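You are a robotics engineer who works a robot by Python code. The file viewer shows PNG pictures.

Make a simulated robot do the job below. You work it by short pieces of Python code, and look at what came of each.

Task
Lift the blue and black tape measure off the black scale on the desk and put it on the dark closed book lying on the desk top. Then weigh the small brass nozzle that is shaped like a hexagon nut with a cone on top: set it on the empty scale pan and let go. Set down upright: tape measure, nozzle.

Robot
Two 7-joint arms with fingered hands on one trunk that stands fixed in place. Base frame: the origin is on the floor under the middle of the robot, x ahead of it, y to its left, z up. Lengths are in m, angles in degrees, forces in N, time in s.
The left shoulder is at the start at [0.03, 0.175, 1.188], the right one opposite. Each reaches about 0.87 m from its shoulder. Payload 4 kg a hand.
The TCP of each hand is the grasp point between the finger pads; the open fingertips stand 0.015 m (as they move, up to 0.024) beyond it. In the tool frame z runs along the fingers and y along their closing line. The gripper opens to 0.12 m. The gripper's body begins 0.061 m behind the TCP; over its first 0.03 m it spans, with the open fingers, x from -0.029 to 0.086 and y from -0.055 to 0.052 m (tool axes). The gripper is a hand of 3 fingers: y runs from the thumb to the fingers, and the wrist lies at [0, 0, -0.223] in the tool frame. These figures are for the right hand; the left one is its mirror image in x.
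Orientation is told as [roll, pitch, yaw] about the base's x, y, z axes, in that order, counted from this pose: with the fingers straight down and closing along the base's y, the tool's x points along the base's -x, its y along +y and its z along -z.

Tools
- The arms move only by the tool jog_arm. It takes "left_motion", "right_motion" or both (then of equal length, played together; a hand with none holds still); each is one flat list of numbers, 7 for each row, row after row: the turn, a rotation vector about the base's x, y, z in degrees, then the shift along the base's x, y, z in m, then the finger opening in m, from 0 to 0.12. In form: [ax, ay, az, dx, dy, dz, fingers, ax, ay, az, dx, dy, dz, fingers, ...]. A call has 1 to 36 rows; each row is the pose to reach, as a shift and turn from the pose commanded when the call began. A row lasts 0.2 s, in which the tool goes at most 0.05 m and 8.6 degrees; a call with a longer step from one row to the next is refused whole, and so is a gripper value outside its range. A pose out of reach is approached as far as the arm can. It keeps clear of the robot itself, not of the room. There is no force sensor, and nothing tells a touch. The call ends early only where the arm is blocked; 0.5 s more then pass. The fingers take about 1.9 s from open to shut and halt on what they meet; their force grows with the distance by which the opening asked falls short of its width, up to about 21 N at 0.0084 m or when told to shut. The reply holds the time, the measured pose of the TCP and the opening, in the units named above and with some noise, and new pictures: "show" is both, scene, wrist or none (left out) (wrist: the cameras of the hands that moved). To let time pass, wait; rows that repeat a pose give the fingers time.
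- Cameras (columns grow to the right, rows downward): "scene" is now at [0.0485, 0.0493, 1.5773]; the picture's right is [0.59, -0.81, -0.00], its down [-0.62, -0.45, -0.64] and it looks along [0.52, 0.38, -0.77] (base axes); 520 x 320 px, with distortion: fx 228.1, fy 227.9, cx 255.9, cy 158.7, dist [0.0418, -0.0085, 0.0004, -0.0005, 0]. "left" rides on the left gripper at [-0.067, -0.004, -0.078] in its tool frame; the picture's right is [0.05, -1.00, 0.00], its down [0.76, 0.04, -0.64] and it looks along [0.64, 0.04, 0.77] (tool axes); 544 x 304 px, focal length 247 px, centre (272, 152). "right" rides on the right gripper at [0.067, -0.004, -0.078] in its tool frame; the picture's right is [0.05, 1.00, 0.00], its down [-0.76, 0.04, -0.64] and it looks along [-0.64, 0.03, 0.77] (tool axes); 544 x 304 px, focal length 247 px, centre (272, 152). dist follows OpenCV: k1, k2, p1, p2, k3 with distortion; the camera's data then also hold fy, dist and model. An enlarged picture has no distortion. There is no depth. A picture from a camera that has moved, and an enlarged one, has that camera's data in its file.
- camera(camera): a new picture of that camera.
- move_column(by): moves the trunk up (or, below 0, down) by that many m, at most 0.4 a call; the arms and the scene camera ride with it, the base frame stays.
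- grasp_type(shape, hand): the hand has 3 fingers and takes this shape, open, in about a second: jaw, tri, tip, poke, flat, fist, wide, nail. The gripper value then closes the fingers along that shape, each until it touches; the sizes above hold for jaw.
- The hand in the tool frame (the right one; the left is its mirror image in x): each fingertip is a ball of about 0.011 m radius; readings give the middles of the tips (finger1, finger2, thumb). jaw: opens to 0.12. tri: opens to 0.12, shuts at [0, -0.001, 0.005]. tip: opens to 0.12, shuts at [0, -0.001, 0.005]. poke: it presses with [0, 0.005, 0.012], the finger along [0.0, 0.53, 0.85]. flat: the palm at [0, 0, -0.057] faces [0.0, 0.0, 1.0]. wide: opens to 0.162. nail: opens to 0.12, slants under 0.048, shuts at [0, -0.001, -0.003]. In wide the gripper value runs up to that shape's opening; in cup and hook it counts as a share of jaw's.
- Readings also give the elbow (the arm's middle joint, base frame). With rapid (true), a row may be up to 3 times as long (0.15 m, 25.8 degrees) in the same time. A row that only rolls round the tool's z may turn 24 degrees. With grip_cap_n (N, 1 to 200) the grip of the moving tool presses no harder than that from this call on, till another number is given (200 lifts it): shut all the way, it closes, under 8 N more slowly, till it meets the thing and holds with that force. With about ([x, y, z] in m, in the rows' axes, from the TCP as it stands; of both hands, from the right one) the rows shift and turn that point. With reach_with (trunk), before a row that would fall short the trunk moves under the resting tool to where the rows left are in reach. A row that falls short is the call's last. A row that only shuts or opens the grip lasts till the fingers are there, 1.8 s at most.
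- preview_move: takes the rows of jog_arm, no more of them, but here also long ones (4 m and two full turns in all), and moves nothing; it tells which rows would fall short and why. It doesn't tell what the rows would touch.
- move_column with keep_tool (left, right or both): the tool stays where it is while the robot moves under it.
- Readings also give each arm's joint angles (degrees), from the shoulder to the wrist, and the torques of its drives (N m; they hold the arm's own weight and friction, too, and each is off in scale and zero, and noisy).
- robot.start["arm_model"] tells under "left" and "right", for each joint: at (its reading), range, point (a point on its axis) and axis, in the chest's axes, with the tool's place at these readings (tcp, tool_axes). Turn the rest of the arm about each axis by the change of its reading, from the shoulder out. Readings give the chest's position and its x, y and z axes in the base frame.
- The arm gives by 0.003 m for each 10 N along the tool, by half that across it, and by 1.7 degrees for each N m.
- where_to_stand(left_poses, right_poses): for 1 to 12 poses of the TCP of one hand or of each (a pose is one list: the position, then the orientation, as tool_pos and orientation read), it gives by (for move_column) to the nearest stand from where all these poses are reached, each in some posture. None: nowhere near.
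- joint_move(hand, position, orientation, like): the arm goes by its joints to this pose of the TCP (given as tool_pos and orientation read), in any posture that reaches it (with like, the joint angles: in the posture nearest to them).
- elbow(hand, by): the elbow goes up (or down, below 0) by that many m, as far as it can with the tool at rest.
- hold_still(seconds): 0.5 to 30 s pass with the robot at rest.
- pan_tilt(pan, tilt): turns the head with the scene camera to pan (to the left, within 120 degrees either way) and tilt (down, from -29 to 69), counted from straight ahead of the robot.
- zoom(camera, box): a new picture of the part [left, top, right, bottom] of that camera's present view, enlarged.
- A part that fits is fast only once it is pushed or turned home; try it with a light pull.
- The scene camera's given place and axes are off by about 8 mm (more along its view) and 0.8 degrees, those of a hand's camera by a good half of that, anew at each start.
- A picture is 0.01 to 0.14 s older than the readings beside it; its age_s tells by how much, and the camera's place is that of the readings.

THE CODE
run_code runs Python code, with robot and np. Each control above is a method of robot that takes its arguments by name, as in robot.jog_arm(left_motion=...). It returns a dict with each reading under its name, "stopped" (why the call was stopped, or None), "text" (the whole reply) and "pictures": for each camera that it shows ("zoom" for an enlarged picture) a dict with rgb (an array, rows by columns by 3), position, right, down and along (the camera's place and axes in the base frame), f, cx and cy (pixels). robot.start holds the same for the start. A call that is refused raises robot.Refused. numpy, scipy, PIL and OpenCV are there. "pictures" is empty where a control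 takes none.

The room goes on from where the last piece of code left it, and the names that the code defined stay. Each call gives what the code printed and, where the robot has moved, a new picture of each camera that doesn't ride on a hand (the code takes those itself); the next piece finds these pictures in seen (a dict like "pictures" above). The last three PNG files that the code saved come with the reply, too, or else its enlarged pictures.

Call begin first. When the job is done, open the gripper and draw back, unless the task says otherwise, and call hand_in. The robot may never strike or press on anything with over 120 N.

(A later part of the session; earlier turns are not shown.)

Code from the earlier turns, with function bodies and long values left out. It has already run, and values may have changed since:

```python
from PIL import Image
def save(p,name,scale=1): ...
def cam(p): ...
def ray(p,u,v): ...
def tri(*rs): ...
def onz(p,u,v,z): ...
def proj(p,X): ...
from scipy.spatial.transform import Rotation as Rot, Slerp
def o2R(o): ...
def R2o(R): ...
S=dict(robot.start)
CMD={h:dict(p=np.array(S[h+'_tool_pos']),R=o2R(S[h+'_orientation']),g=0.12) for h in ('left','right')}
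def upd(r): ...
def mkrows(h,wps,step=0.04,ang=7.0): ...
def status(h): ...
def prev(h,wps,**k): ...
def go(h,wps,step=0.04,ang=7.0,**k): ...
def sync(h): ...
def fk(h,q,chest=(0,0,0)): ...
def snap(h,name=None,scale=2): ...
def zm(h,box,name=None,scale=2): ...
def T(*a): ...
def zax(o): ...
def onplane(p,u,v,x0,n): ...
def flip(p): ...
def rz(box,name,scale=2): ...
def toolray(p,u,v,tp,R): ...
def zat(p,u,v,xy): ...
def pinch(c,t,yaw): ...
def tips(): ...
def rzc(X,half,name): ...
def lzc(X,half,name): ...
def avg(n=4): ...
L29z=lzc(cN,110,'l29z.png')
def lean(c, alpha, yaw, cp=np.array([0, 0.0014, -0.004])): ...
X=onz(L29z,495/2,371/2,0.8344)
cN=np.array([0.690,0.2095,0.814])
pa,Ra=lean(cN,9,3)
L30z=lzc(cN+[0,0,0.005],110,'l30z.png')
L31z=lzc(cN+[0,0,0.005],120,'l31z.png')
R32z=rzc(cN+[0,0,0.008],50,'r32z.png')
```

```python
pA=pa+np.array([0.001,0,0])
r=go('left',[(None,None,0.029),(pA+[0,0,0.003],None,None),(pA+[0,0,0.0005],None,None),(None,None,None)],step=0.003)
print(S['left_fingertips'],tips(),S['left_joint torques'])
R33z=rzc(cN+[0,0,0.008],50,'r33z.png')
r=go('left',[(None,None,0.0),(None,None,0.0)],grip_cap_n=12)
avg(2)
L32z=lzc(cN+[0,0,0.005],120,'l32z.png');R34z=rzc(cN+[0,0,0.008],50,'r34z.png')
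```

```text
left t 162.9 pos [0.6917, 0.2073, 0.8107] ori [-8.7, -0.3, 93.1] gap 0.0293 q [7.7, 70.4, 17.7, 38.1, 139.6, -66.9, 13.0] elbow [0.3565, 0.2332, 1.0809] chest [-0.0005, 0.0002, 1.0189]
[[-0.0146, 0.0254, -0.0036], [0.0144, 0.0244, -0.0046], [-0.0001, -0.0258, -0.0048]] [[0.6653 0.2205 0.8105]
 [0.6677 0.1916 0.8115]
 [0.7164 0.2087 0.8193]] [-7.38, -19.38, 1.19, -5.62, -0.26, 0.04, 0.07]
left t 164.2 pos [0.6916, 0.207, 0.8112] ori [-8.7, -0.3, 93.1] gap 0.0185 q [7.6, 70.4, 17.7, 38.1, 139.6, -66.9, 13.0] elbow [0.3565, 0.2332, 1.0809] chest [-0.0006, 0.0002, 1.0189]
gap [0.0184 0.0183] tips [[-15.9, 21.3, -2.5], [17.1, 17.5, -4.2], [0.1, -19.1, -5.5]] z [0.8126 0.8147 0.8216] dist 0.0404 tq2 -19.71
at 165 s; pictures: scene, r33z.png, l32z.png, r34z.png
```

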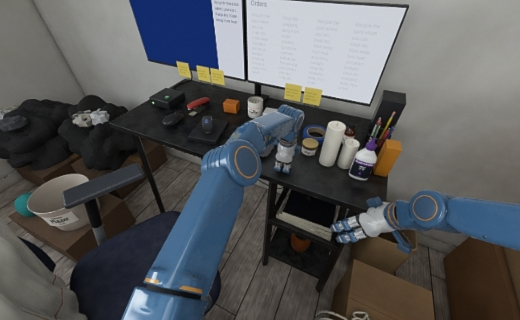

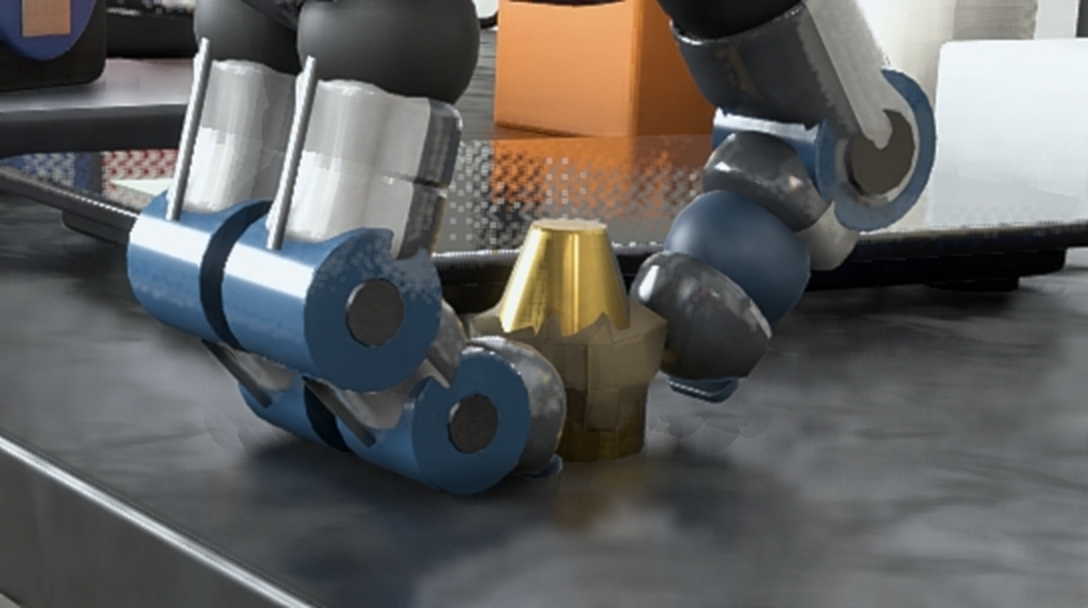

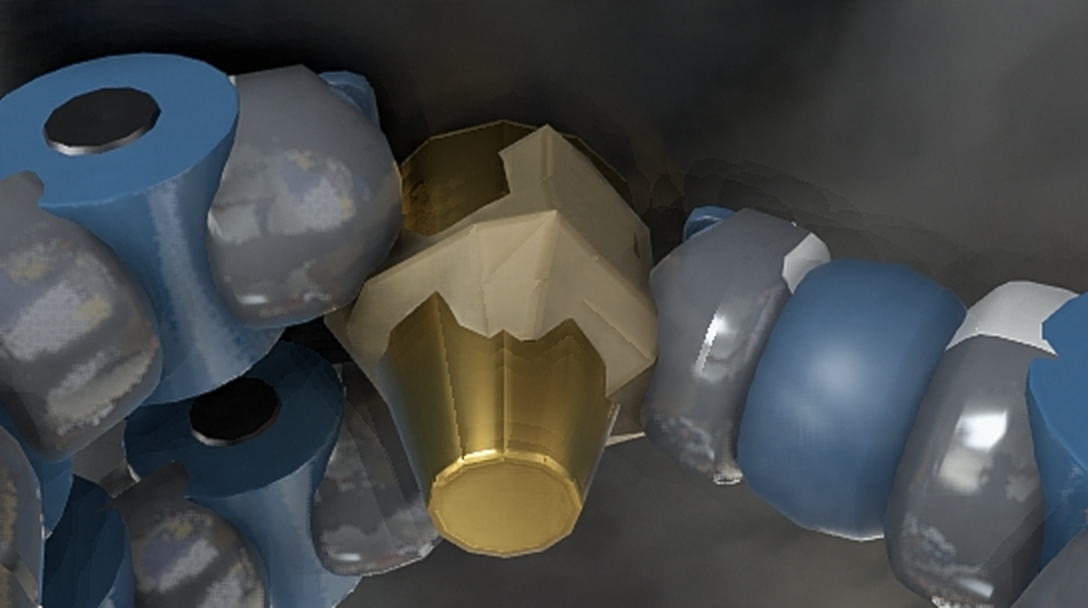

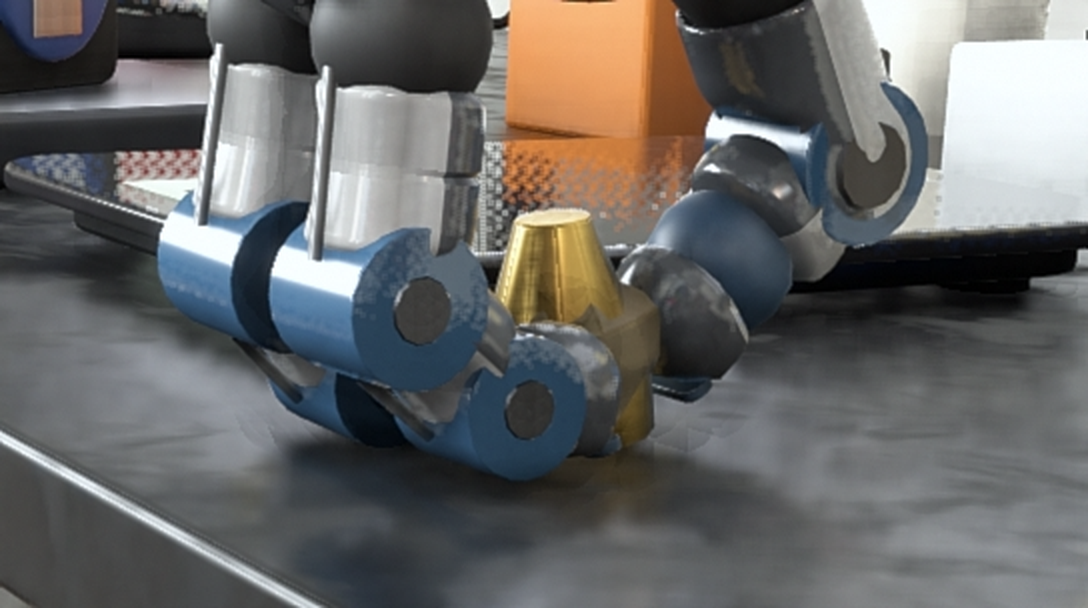

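```python
r=go('left',[(pA+[0,0,0.009],None,None),(None,None,None)],step=0.0045)
print(S['left_finger_gap'],S['left_fingertips'],S['left_joint torques'])
R35z=rzc(cN+[0,0,0.008],50,'r35z.png')
avg(2)
L33z=lzc(cN+[0,0,0.013],120,'l33z.png');R36z=rzc(cN+[0,0,0.008],50,'r36z.png')
```

```text
left t 166.1 pos [0.6916, 0.2088, 0.8189] ori [-8.7, -0.3, 93.1] gap 0.0176 q [7.6, 69.8, 17.9, 37.9, 139.6, -67.7, 12.8] elbow [0.3524, 0.2316, 1.0851] chest [-0.0004, 0.0003, 1.0189]
0.0176 [[-0.0167, 0.0206, -0.0027], [0.0157, 0.0171, -0.0051], [0.0001, -0.0191, -0.0055]] [-8.24, -21.02, 1.72, -6.09, -0.22, 0.12, 0.03]
gap [0.0173 0.0163] tips [[-16.7, 20.6, -2.7], [15.6, 17.2, -4.6], [0.2, -19.3, -5.2]] z [0.8184 0.8207 0.8268] dist 0.0397 tq2 -20.98
at 167 s; pictures: scene, r35z.png, l33z.png, r36z.png
```

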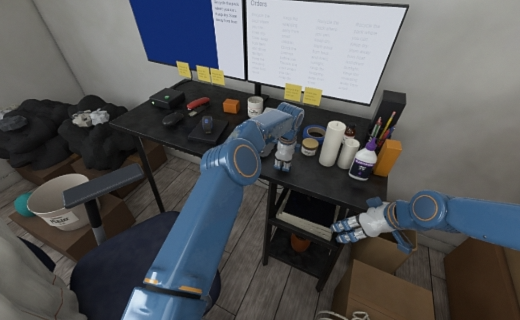

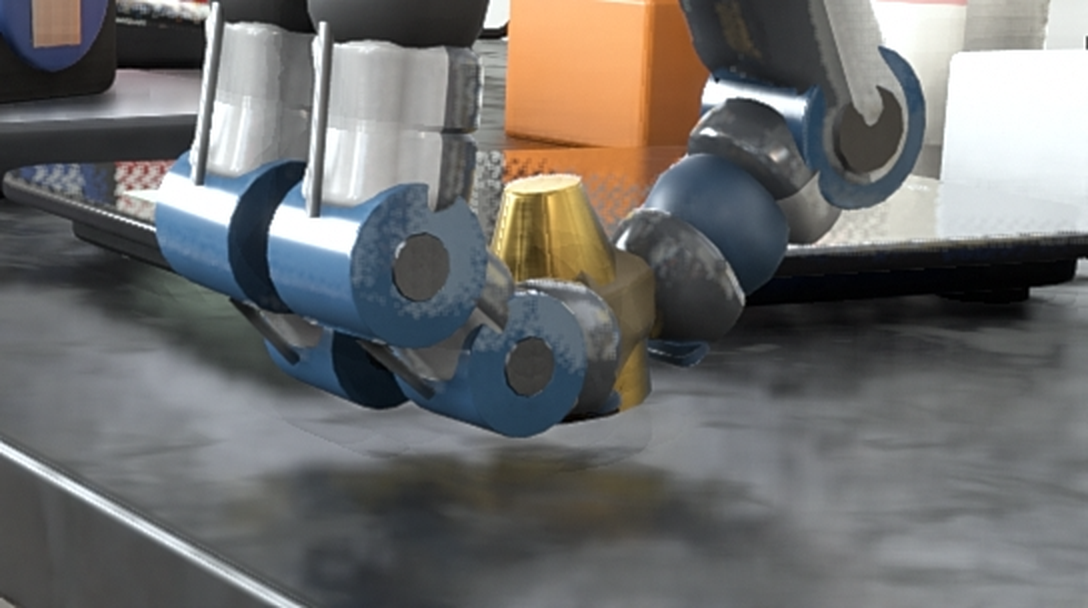

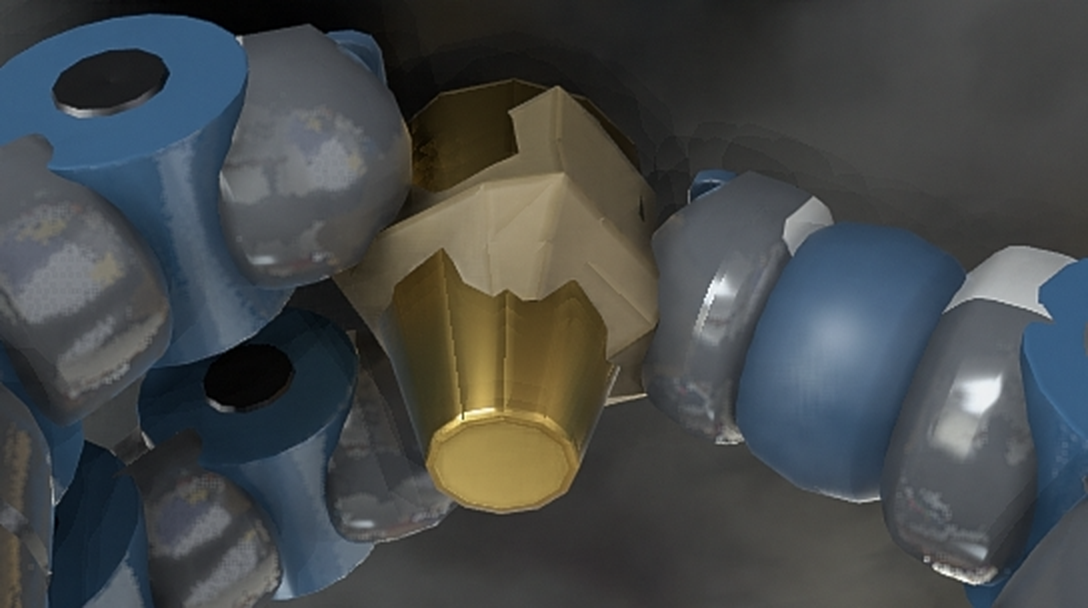

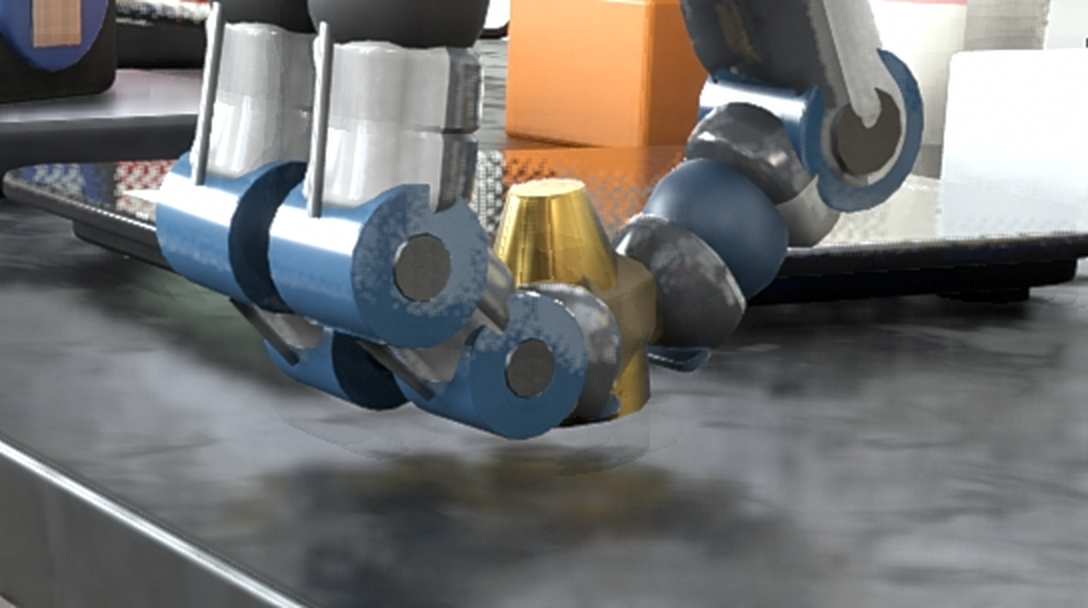

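```python
r=upd(robot.hold_still(seconds=0.5));print(S['clock'],S['left_finger_gap'],S['left_fingertips'])
assert S['left_finger_gap']>0.012
pb,Rb=lean([0.713,0.366,0.836],19,14)
print(pb)
pb[2]=0.8325
r=go('left',[([pA[0],pA[1],0.849],None,None)],step=0.008) if False else None
rows_wps=[([pA[0],pA[1],0.829],None,None),([pA[0],pA[1],0.839],None,None),([pA[0],pA[1]+0.005,0.849],None,None),([pb[0],pb[1]-0.005,0.850],Rb,None),(pb+[0,0,0.011],None,None),(pb+[0,0,0.006],None,None)]
r=go('left',rows_wps,step=0.018)
print(S['left_finger_gap'],S['left_fingertips'],S['left_joint torques'])
cP=np.array([0.713,0.366,0.83])
L34z=lzc(cP,150,'l34z.png');R37z=rzc(cP,45,'r37z.png')
```

```text
167.6 0.0159 [[-0.0167, 0.0206, -0.0027], [0.0155, 0.0173, -0.0042], [0.0003, -0.0196, -0.0048]]
[0.715548   0.36663529 0.83267372]
left t 170.7 pos [0.7156, 0.3674, 0.8388] ori [-18.9, -0.4, 104.1] gap 0.0154 q [18.4, 69.9, 20.3, 26.8, 137.9, -63.1, 8.1] elbow [0.3423, 0.2872, 1.0683] chest [-0.0005, 0.0003, 1.0189]
0.0154 [[-0.016, 0.02, -0.0012], [0.0155, 0.0173, -0.0042], [0.0003, -0.0196, -0.0048]] [-8.05, -21.76, 0.71, -5.8, -0.33, 0.66, 0.13]
at 171 s; pictures: scene, l34z.png, r37z.png
```

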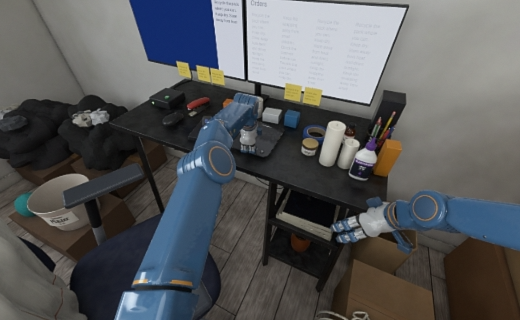

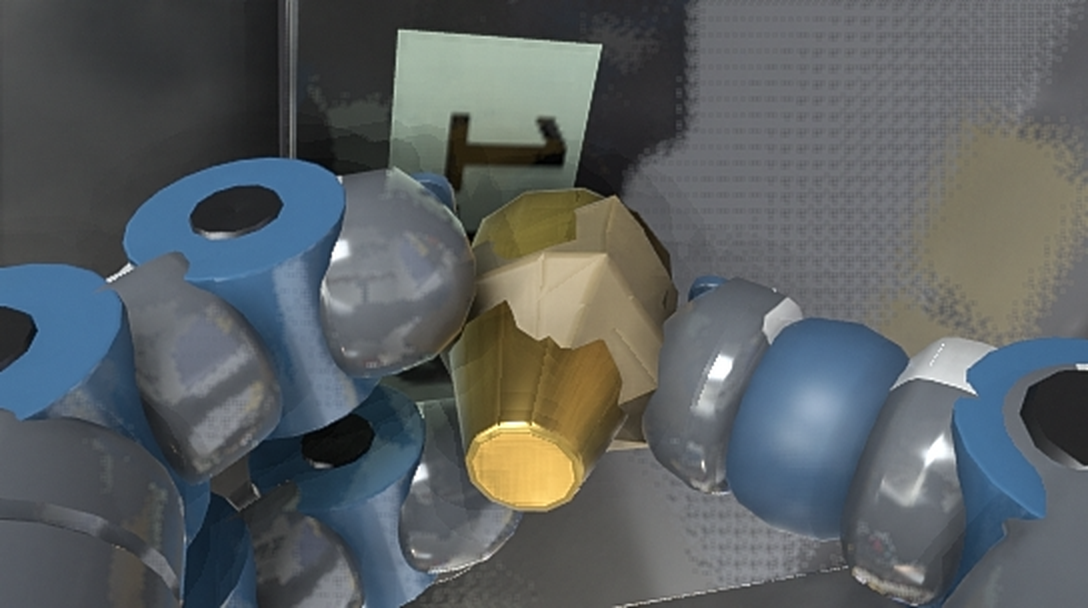

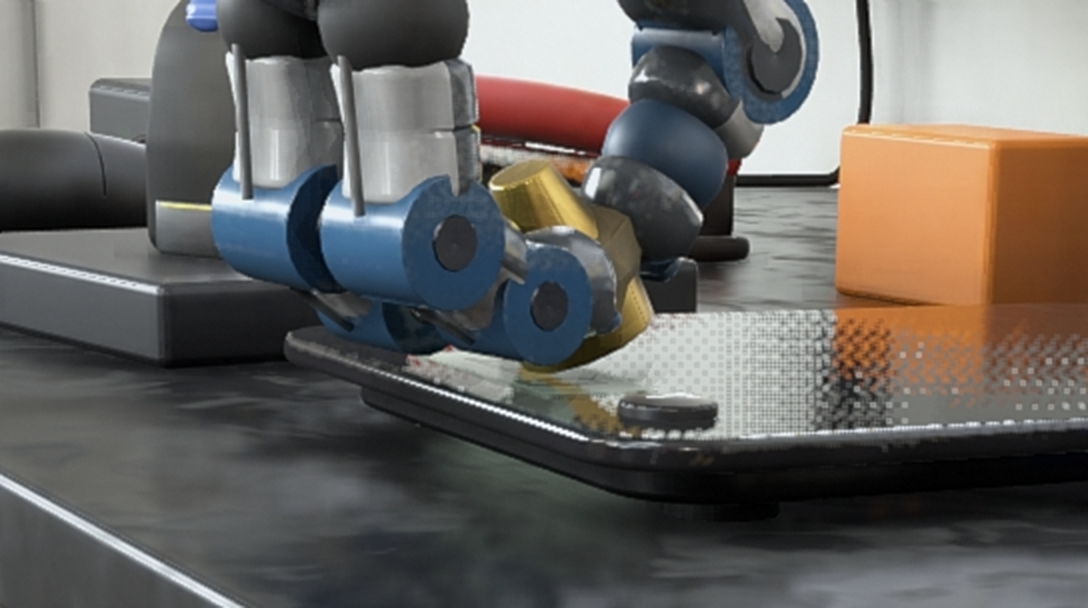

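```python
ims=[rzc(cP,45,'tmp.png')['rgb']]
for g in (0.012,0.016,0.020,0.024,0.029):
    r=go('left',[(None,None,g)]);print(S['left_fingertips'])
    ims.append(rzc(cP,45,'tmp.png')['rgb'])
Image.fromarray(np.concatenate([np.concatenate(ims[i:i+2],1) for i in (0,2,4)],0)).save('seq.png')
L35z=lzc(cP,150,'l35z.png')
```

```text
left t 171.4 pos [0.7154, 0.3671, 0.8385] ori [-19.2, 0.2, 104.4] gap 0.0153 q [18.5, 70.2, 20.6, 26.1, 138.2, -63.3, 7.7] elbow [0.3414, 0.2894, 1.0618] chest [-0.0004, 0.0004, 1.0189]
[[-0.016, 0.02, -0.0012], [0.0155, 0.0173, -0.0042], [0.0003, -0.0196, -0.0048]]
left t 172.1 pos [0.7156, 0.3666, 0.8385] ori [-19.2, 0.2, 104.4] gap 0.0168 q [18.4, 70.3, 20.6, 26.0, 138.2, -63.3, 7.7] elbow [0.3414, 0.2894, 1.0618] chest [-0.0004, 0.0003, 1.0189]
[[-0.017, 0.0209, -0.0022], [0.0153, 0.0176, -0.0038], [0.0003, -0.0196, -0.0048]]
left t 173.5 pos [0.7155, 0.3666, 0.8383] ori [-19.2, 0.2, 104.4] gap 0.0207 q [18.4, 70.3, 20.6, 26.0, 138.2, -63.3, 7.7] elbow [0.3414, 0.2894, 1.0618] chest [-0.0004, 0.0003, 1.0189]
[[-0.0162, 0.0217, -0.0028], [0.0164, 0.0189, -0.0036], [0.0, -0.0216, -0.0051]]
left t 174.2 pos [0.7155, 0.3666, 0.8384] ori [-19.2, 0.2, 104.4] gap 0.0244 q [18.4, 70.3, 20.6, 26.0, 138.2, -63.3, 7.7] elbow [0.3414, 0.2894, 1.0618] chest [-0.0004, 0.0003, 1.0189]
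[[-0.0166, 0.0226, -0.0028], [0.0154, 0.0219, -0.0044], [0.0, -0.0236, -0.0052]]
left t 174.7 pos [0.7155, 0.3666, 0.8383] ori [-19.2, 0.2, 104.4] gap 0.0285 q [18.4, 70.3, 20.6, 26.0, 138.2, -63.3, 7.7] elbow [0.3414, 0.2894, 1.0618] chest [-0.0004, 0.0003, 1.0189]
[[-0.0149, 0.0245, -0.003], [0.0152, 0.0248, -0.0025], [0.0004, -0.0256, -0.0053]]
at 175 s; pictures: scene, tmp.png, seq.png, l35z.png
```

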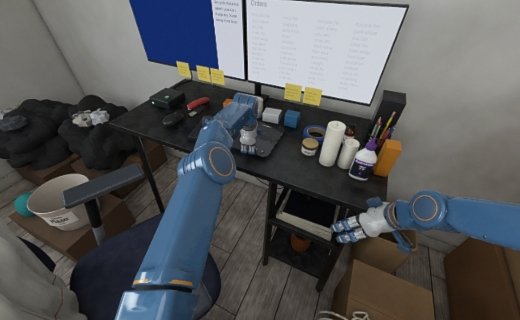

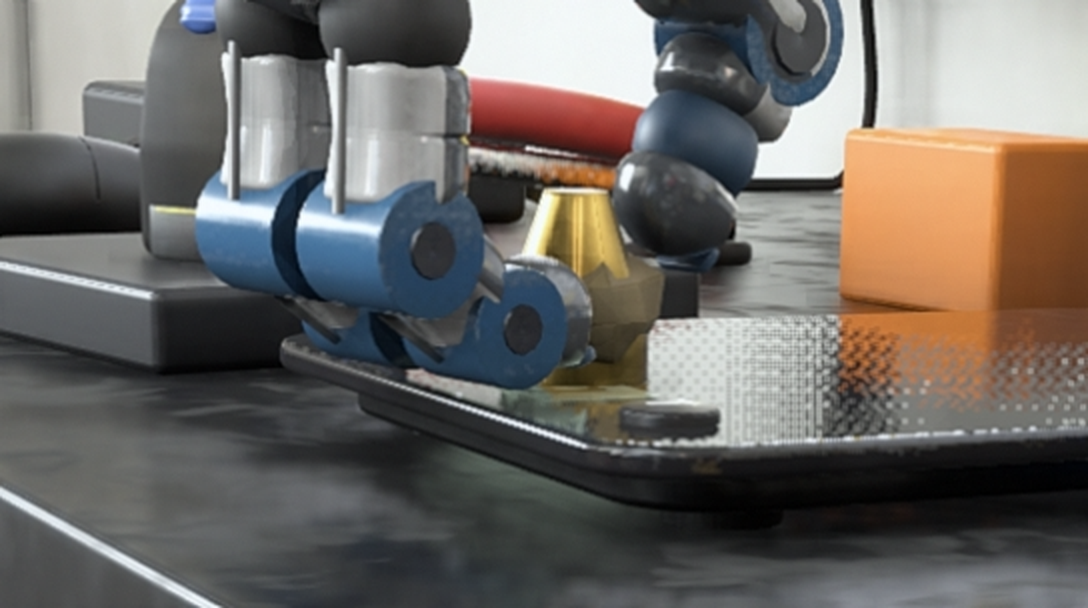

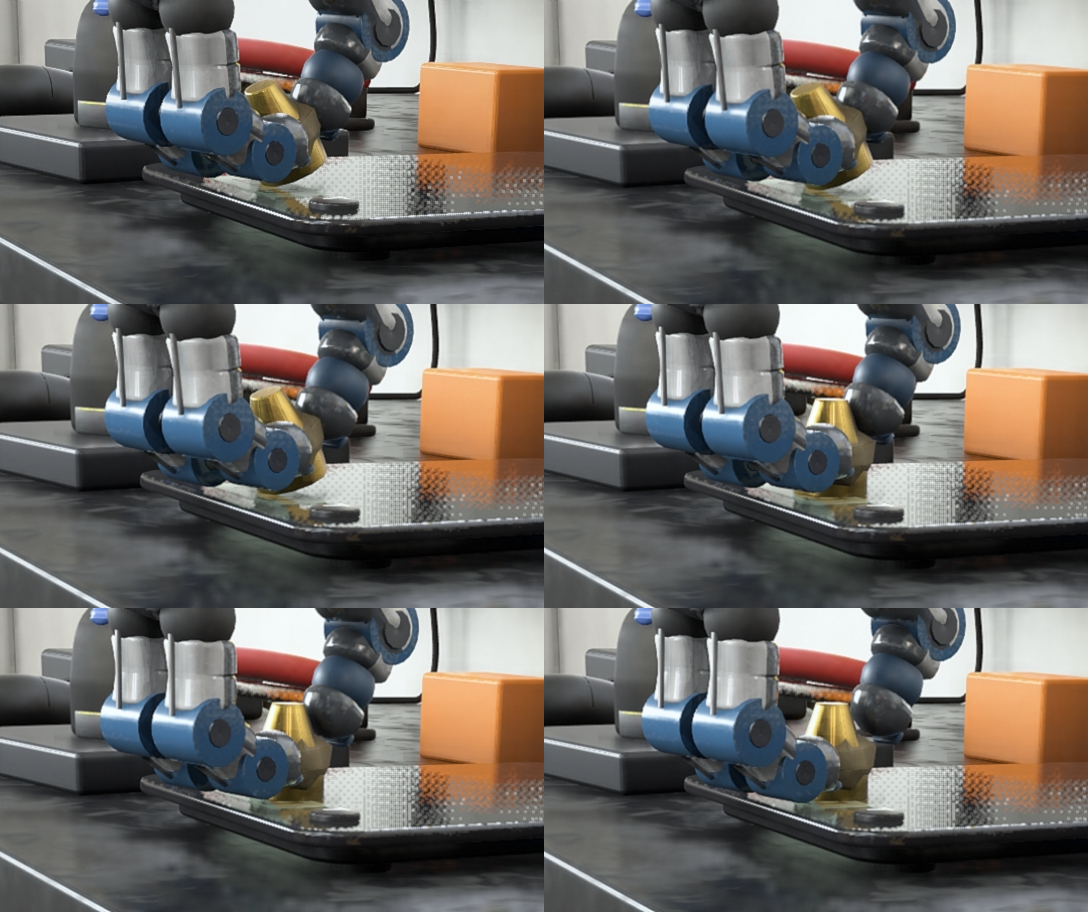

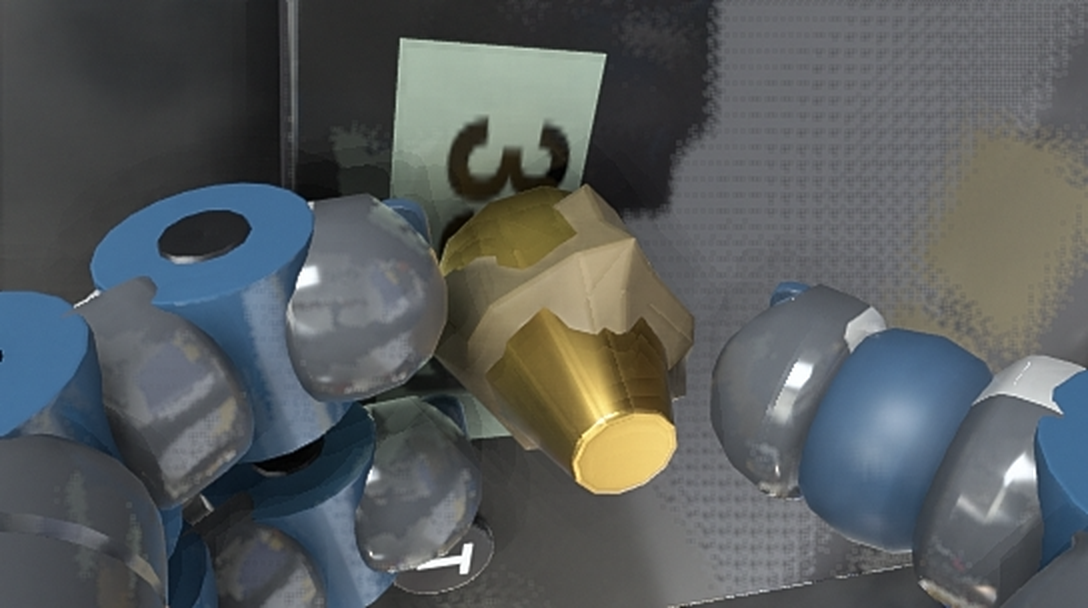

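```python
fb=np.array([0,0.0247,-0.003]);dc=np.array([0,0.0392,-0.0077])
b0=CMD['left']['p']+CMD['left']['R']@fb;zd=(CMD['left']['p']+CMD['left']['R']@dc)[2];print(b0,zd)
def pushpose(dx):
    b=b0+[dx,0,0]
    for al in np.arange(19,50,0.25):
        _,R=lean(b,al,14-3*min(1,dx/0.03));p=b-R@fb;p[2]=zd-(R@dc)[2]
        if np.linalg.norm(p-0.223*R[:,2]-[0.03,0.175,1.019])<0.637:break
    return p,R,al
for dx in (0.005,0.02,0.04,0.065):print(dx,pushpose(dx)[0],pushpose(dx)[2])
ims=[]
r=go('left',[(*pushpose(dx)[:2],None) for dx in np.arange(0.002,0.0221,0.002)],step=0.01)
print(S['left_joint torques'])
cP=np.array([0.74,0.366,0.83])
L36z=lzc(cP,150,'l36z.png');R38z=rzc(cP,45,'r38z.png')
```

```text
[0.69193972 0.36074908 0.83329502] 0.8330182213773942
0.005 [0.72038152 0.36637696 0.84004933] 21.25
0.02 [0.73507649 0.36566695 0.84260629] 25.0
0.04 [0.75432558 0.36510045 0.84627918] 30.5
0.065 [0.77796824 0.36483661 0.85077285] 37.5
left t 177.1 pos [0.7371, 0.3662, 0.8436] ori [-25.5, 0.2, 101.9] gap 0.0292 q [19.3, 68.6, 21.2, 30.9, 136.7, -54.7, 7.8] elbow [0.3367, 0.2937, 1.0713] chest [-0.0005, 0.0004, 1.0189]
[-7.76, -21.86, 1.26, -6.53, -0.35, 0.62, 0.06]
at 177 s; pictures: scene, l36z.png, r38z.png
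```

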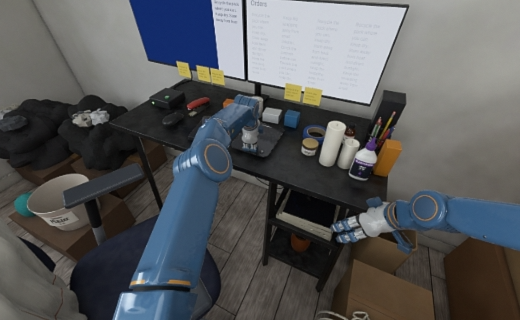

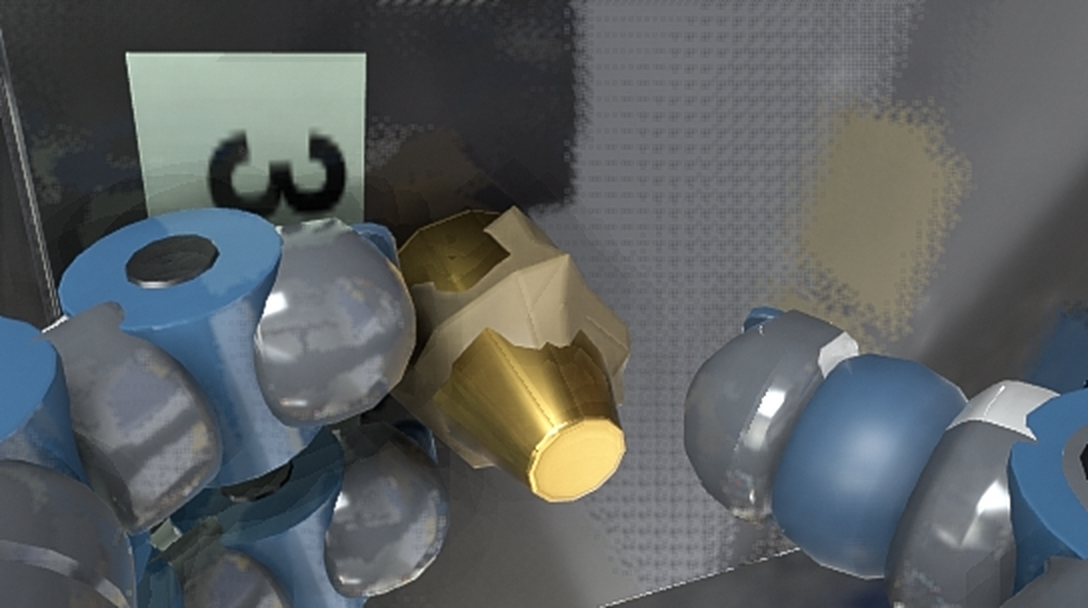

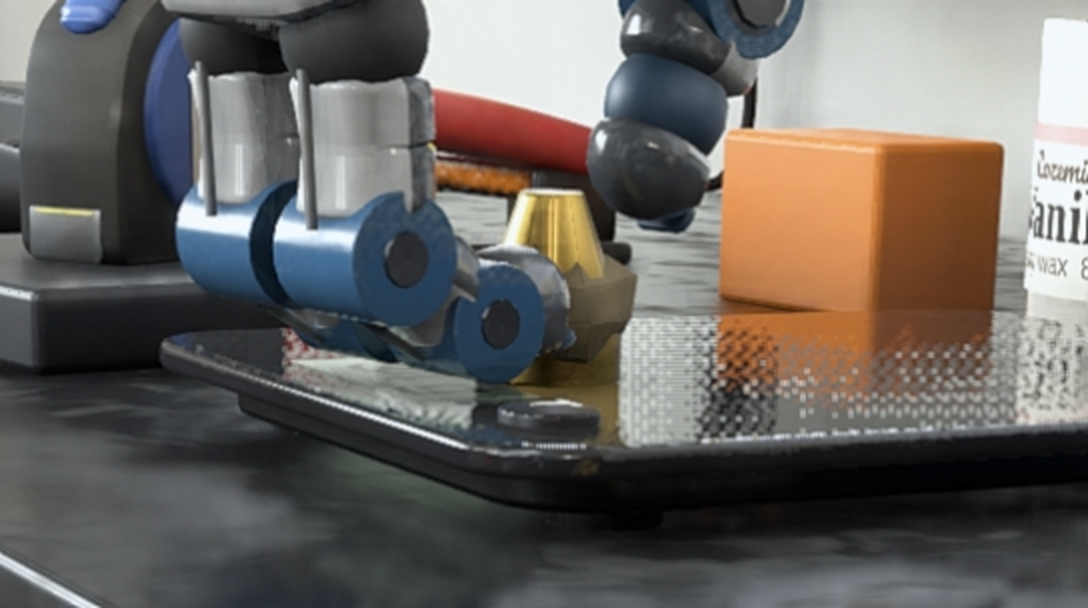

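```python
r=go('left',[(*pushpose(dx)[:2],None) for dx in np.arange(0.024,0.0641,0.002)],step=0.01)
print(S['left_joint torques'])
cP=np.array([0.775,0.366,0.83])
L37z=lzc(cP,190,'l37z.png');R39z=rzc(cP,50,'r39z.png')
```

```text
left t 181.8 pos [0.7773, 0.3633, 0.8505] ori [-36.8, 0.2, 101.3] gap 0.0292 q [19.1, 70.3, 21.4, 30.6, 133.8, -42.2, 9.6] elbow [0.34, 0.2928, 1.0606] chest [-0.0003, 0.0003, 1.0189]
[-8.08, -21.38, 1.64, -7.1, -0.27, 0.82, 0.04]
at 182 s; pictures: scene, l37z.png, r39z.png
```

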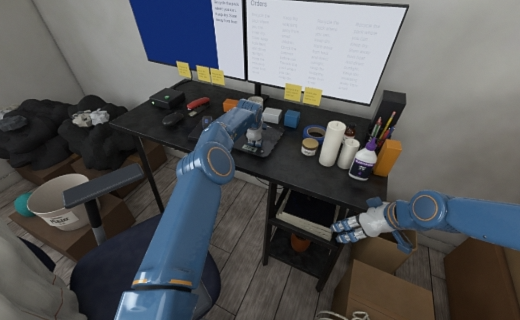

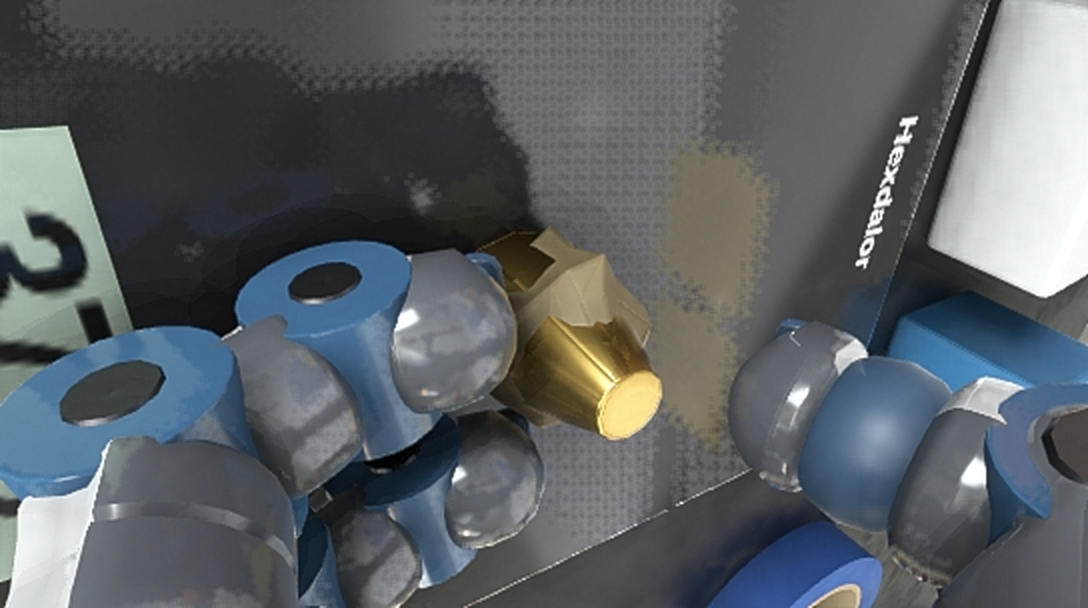

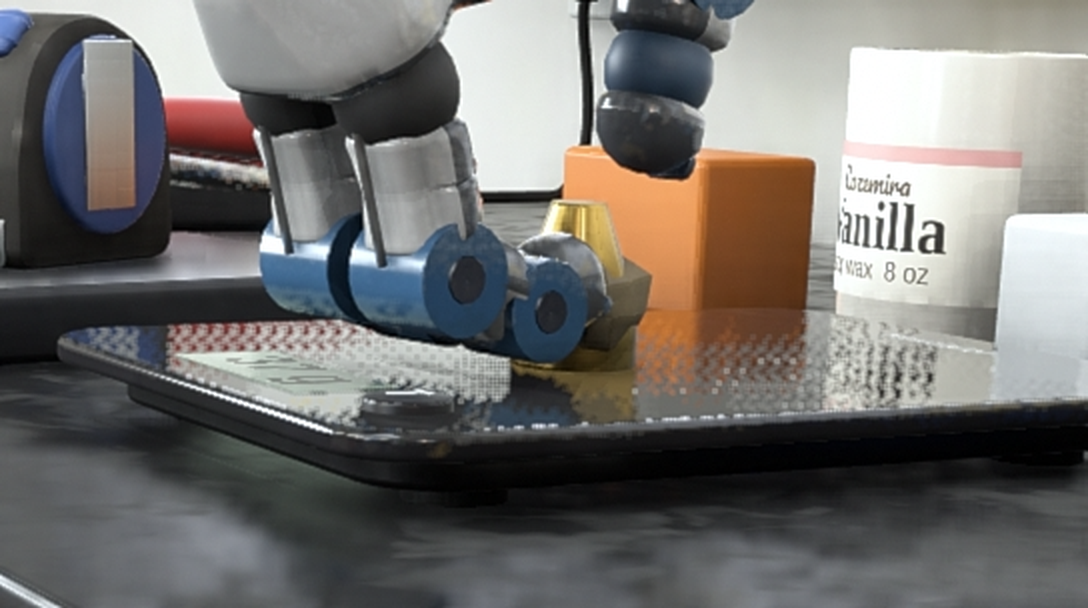

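```python
p=CMD['left']['p'].copy()
r=go('left',[(p+[-0.006,0,0.004],None,None),(p+[-0.012,0,0.03],None,None)],step=0.004)
r=go('left',[(p+[-0.03,0,0.08],None,None),([0.66,0.40,1.0],[0,-65,15],None)],step=0.015,ang=5)
r=upd(robot.grasp_type(shape='jaw',hand='left'));CMD['left']['g']=0.12
r=upd(robot.hold_still(seconds=2));print(S['left_finger_gap'])
LF=snap('left','lf.png');RF=rzc([0.76,0.45,0.83],75,'rf.png')
```

```text
left t 183.9 pos [0.7645, 0.3658, 0.8803] ori [-36.8, 0.2, 101.3] gap 0.0292 q [19.9, 63.5, 20.8, 39.6, 132.8, -41.3, 13.2] elbow [0.3302, 0.3034, 1.0937] chest [-0.0004, 0.0003, 1.0189]
left t 188.9 pos [0.6592, 0.3994, 1.0001] ori [0.4, -65.1, 14.7] gap 0.0292 q [25.2, 27.4, 10.6, 98.5, 25.3, -19.4, 43.0] elbow [0.202, 0.3409, 1.2539] chest [-0.0006, 0.0004, 1.0185]
0.1188
at 192 s; pictures: scene, lf.png, rf.png
```

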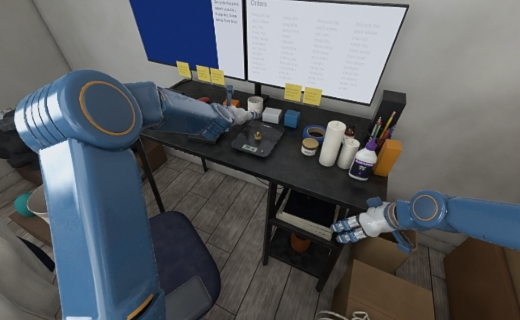

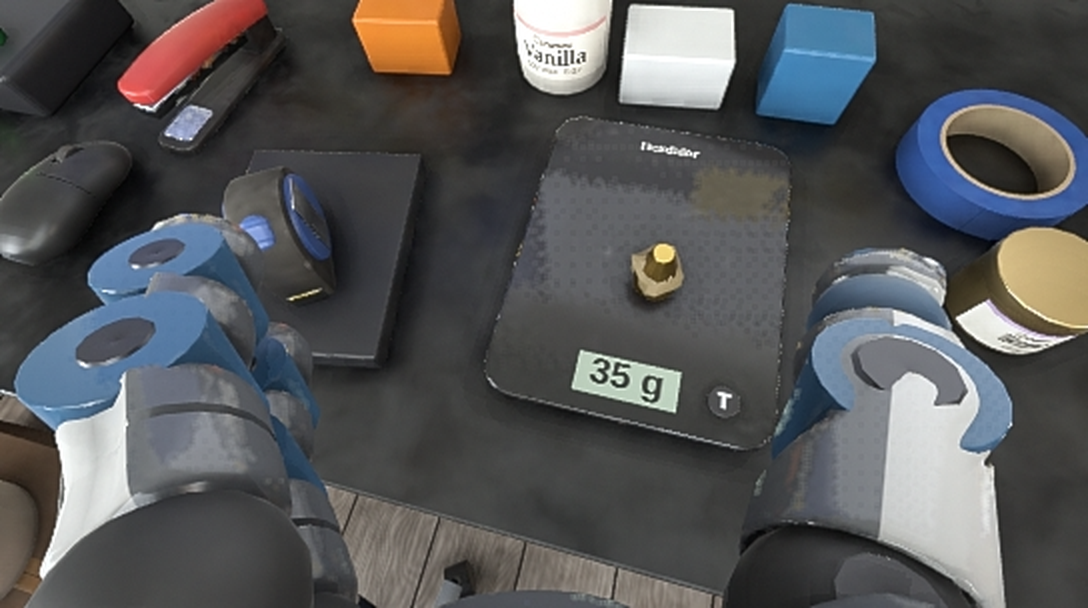

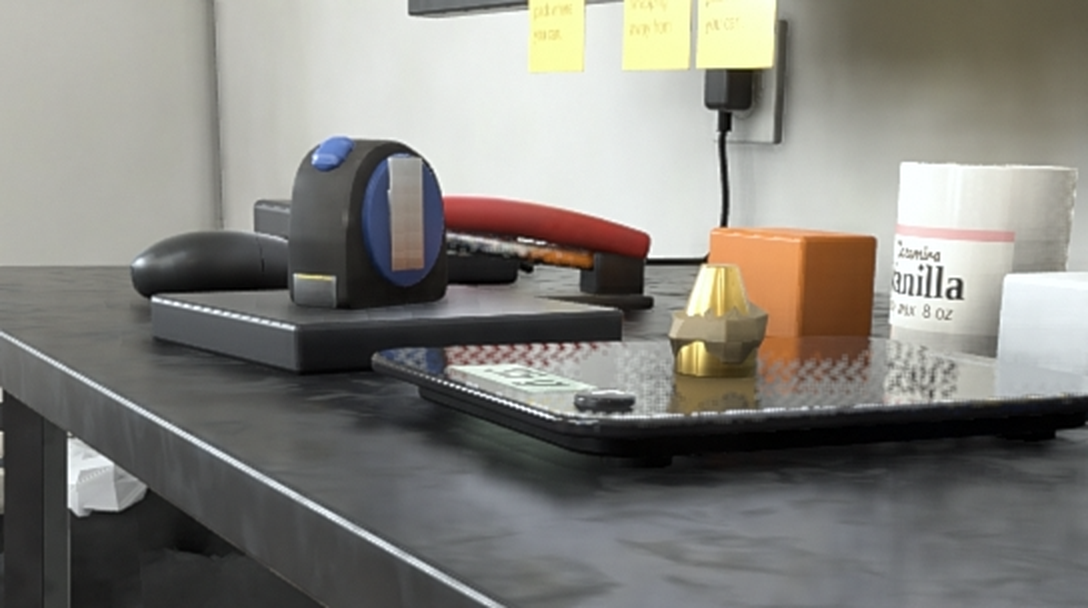

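```python
print('T',onz(LF,724/2,402/2,0.816),'book fr',onz(LF,378/2,360/2,0.814),'book br',onz(LF,423/2,154/2,0.814),'nozzle',onz(LF,664/2,252/2,0.849))
r=go('left',[([0.60,0.43,1.06],[0,-70,15],None)],step=0.02)
r=go('right',[([0.46,-0.08,0.97],[0,-15,30],None)],step=0.02)
r=upd(robot.hold_still(seconds=2))
LF2=snap('left','lf2.png')
```

```text
T [0.7048 0.3146 0.816 ] book fr [0.6844 0.5166 0.814 ] book br [0.8421 0.5446 0.814 ] nozzle [0.7734 0.3632 0.849 ]
left t 193.3 pos [0.5991, 0.4288, 1.0602] ori [-0.2, -69.7, 15.1] gap 0.1188 q [40.4, 15.0, 21.8, 108.2, 9.1, -18.5, 56.5] elbow [0.1296, 0.3456, 1.2904] chest [-0.0004, 0.0004, 1.0185]
right t 195.2 pos [0.4603, -0.0805, 0.9707] ori [0.2, -15.1, 30.1] gap 0.12 q [-9.8, 18.5, 8.9, 111.5, -26.5, 44.4, -86.1] elbow [0.165, -0.252, 1.3158] chest [-0.0004, 0.0002, 1.0185]
at 197 s; pictures: scene, lf2.png
```

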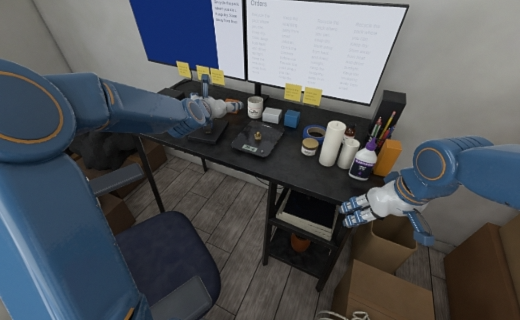

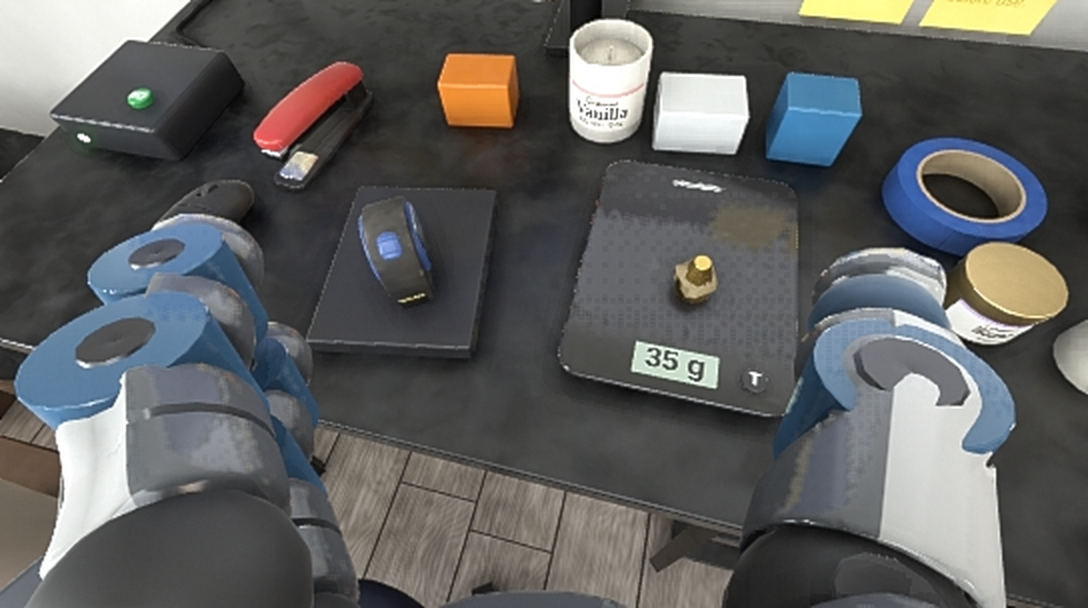

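Request:
hand_in()

```text
Handed in.
```

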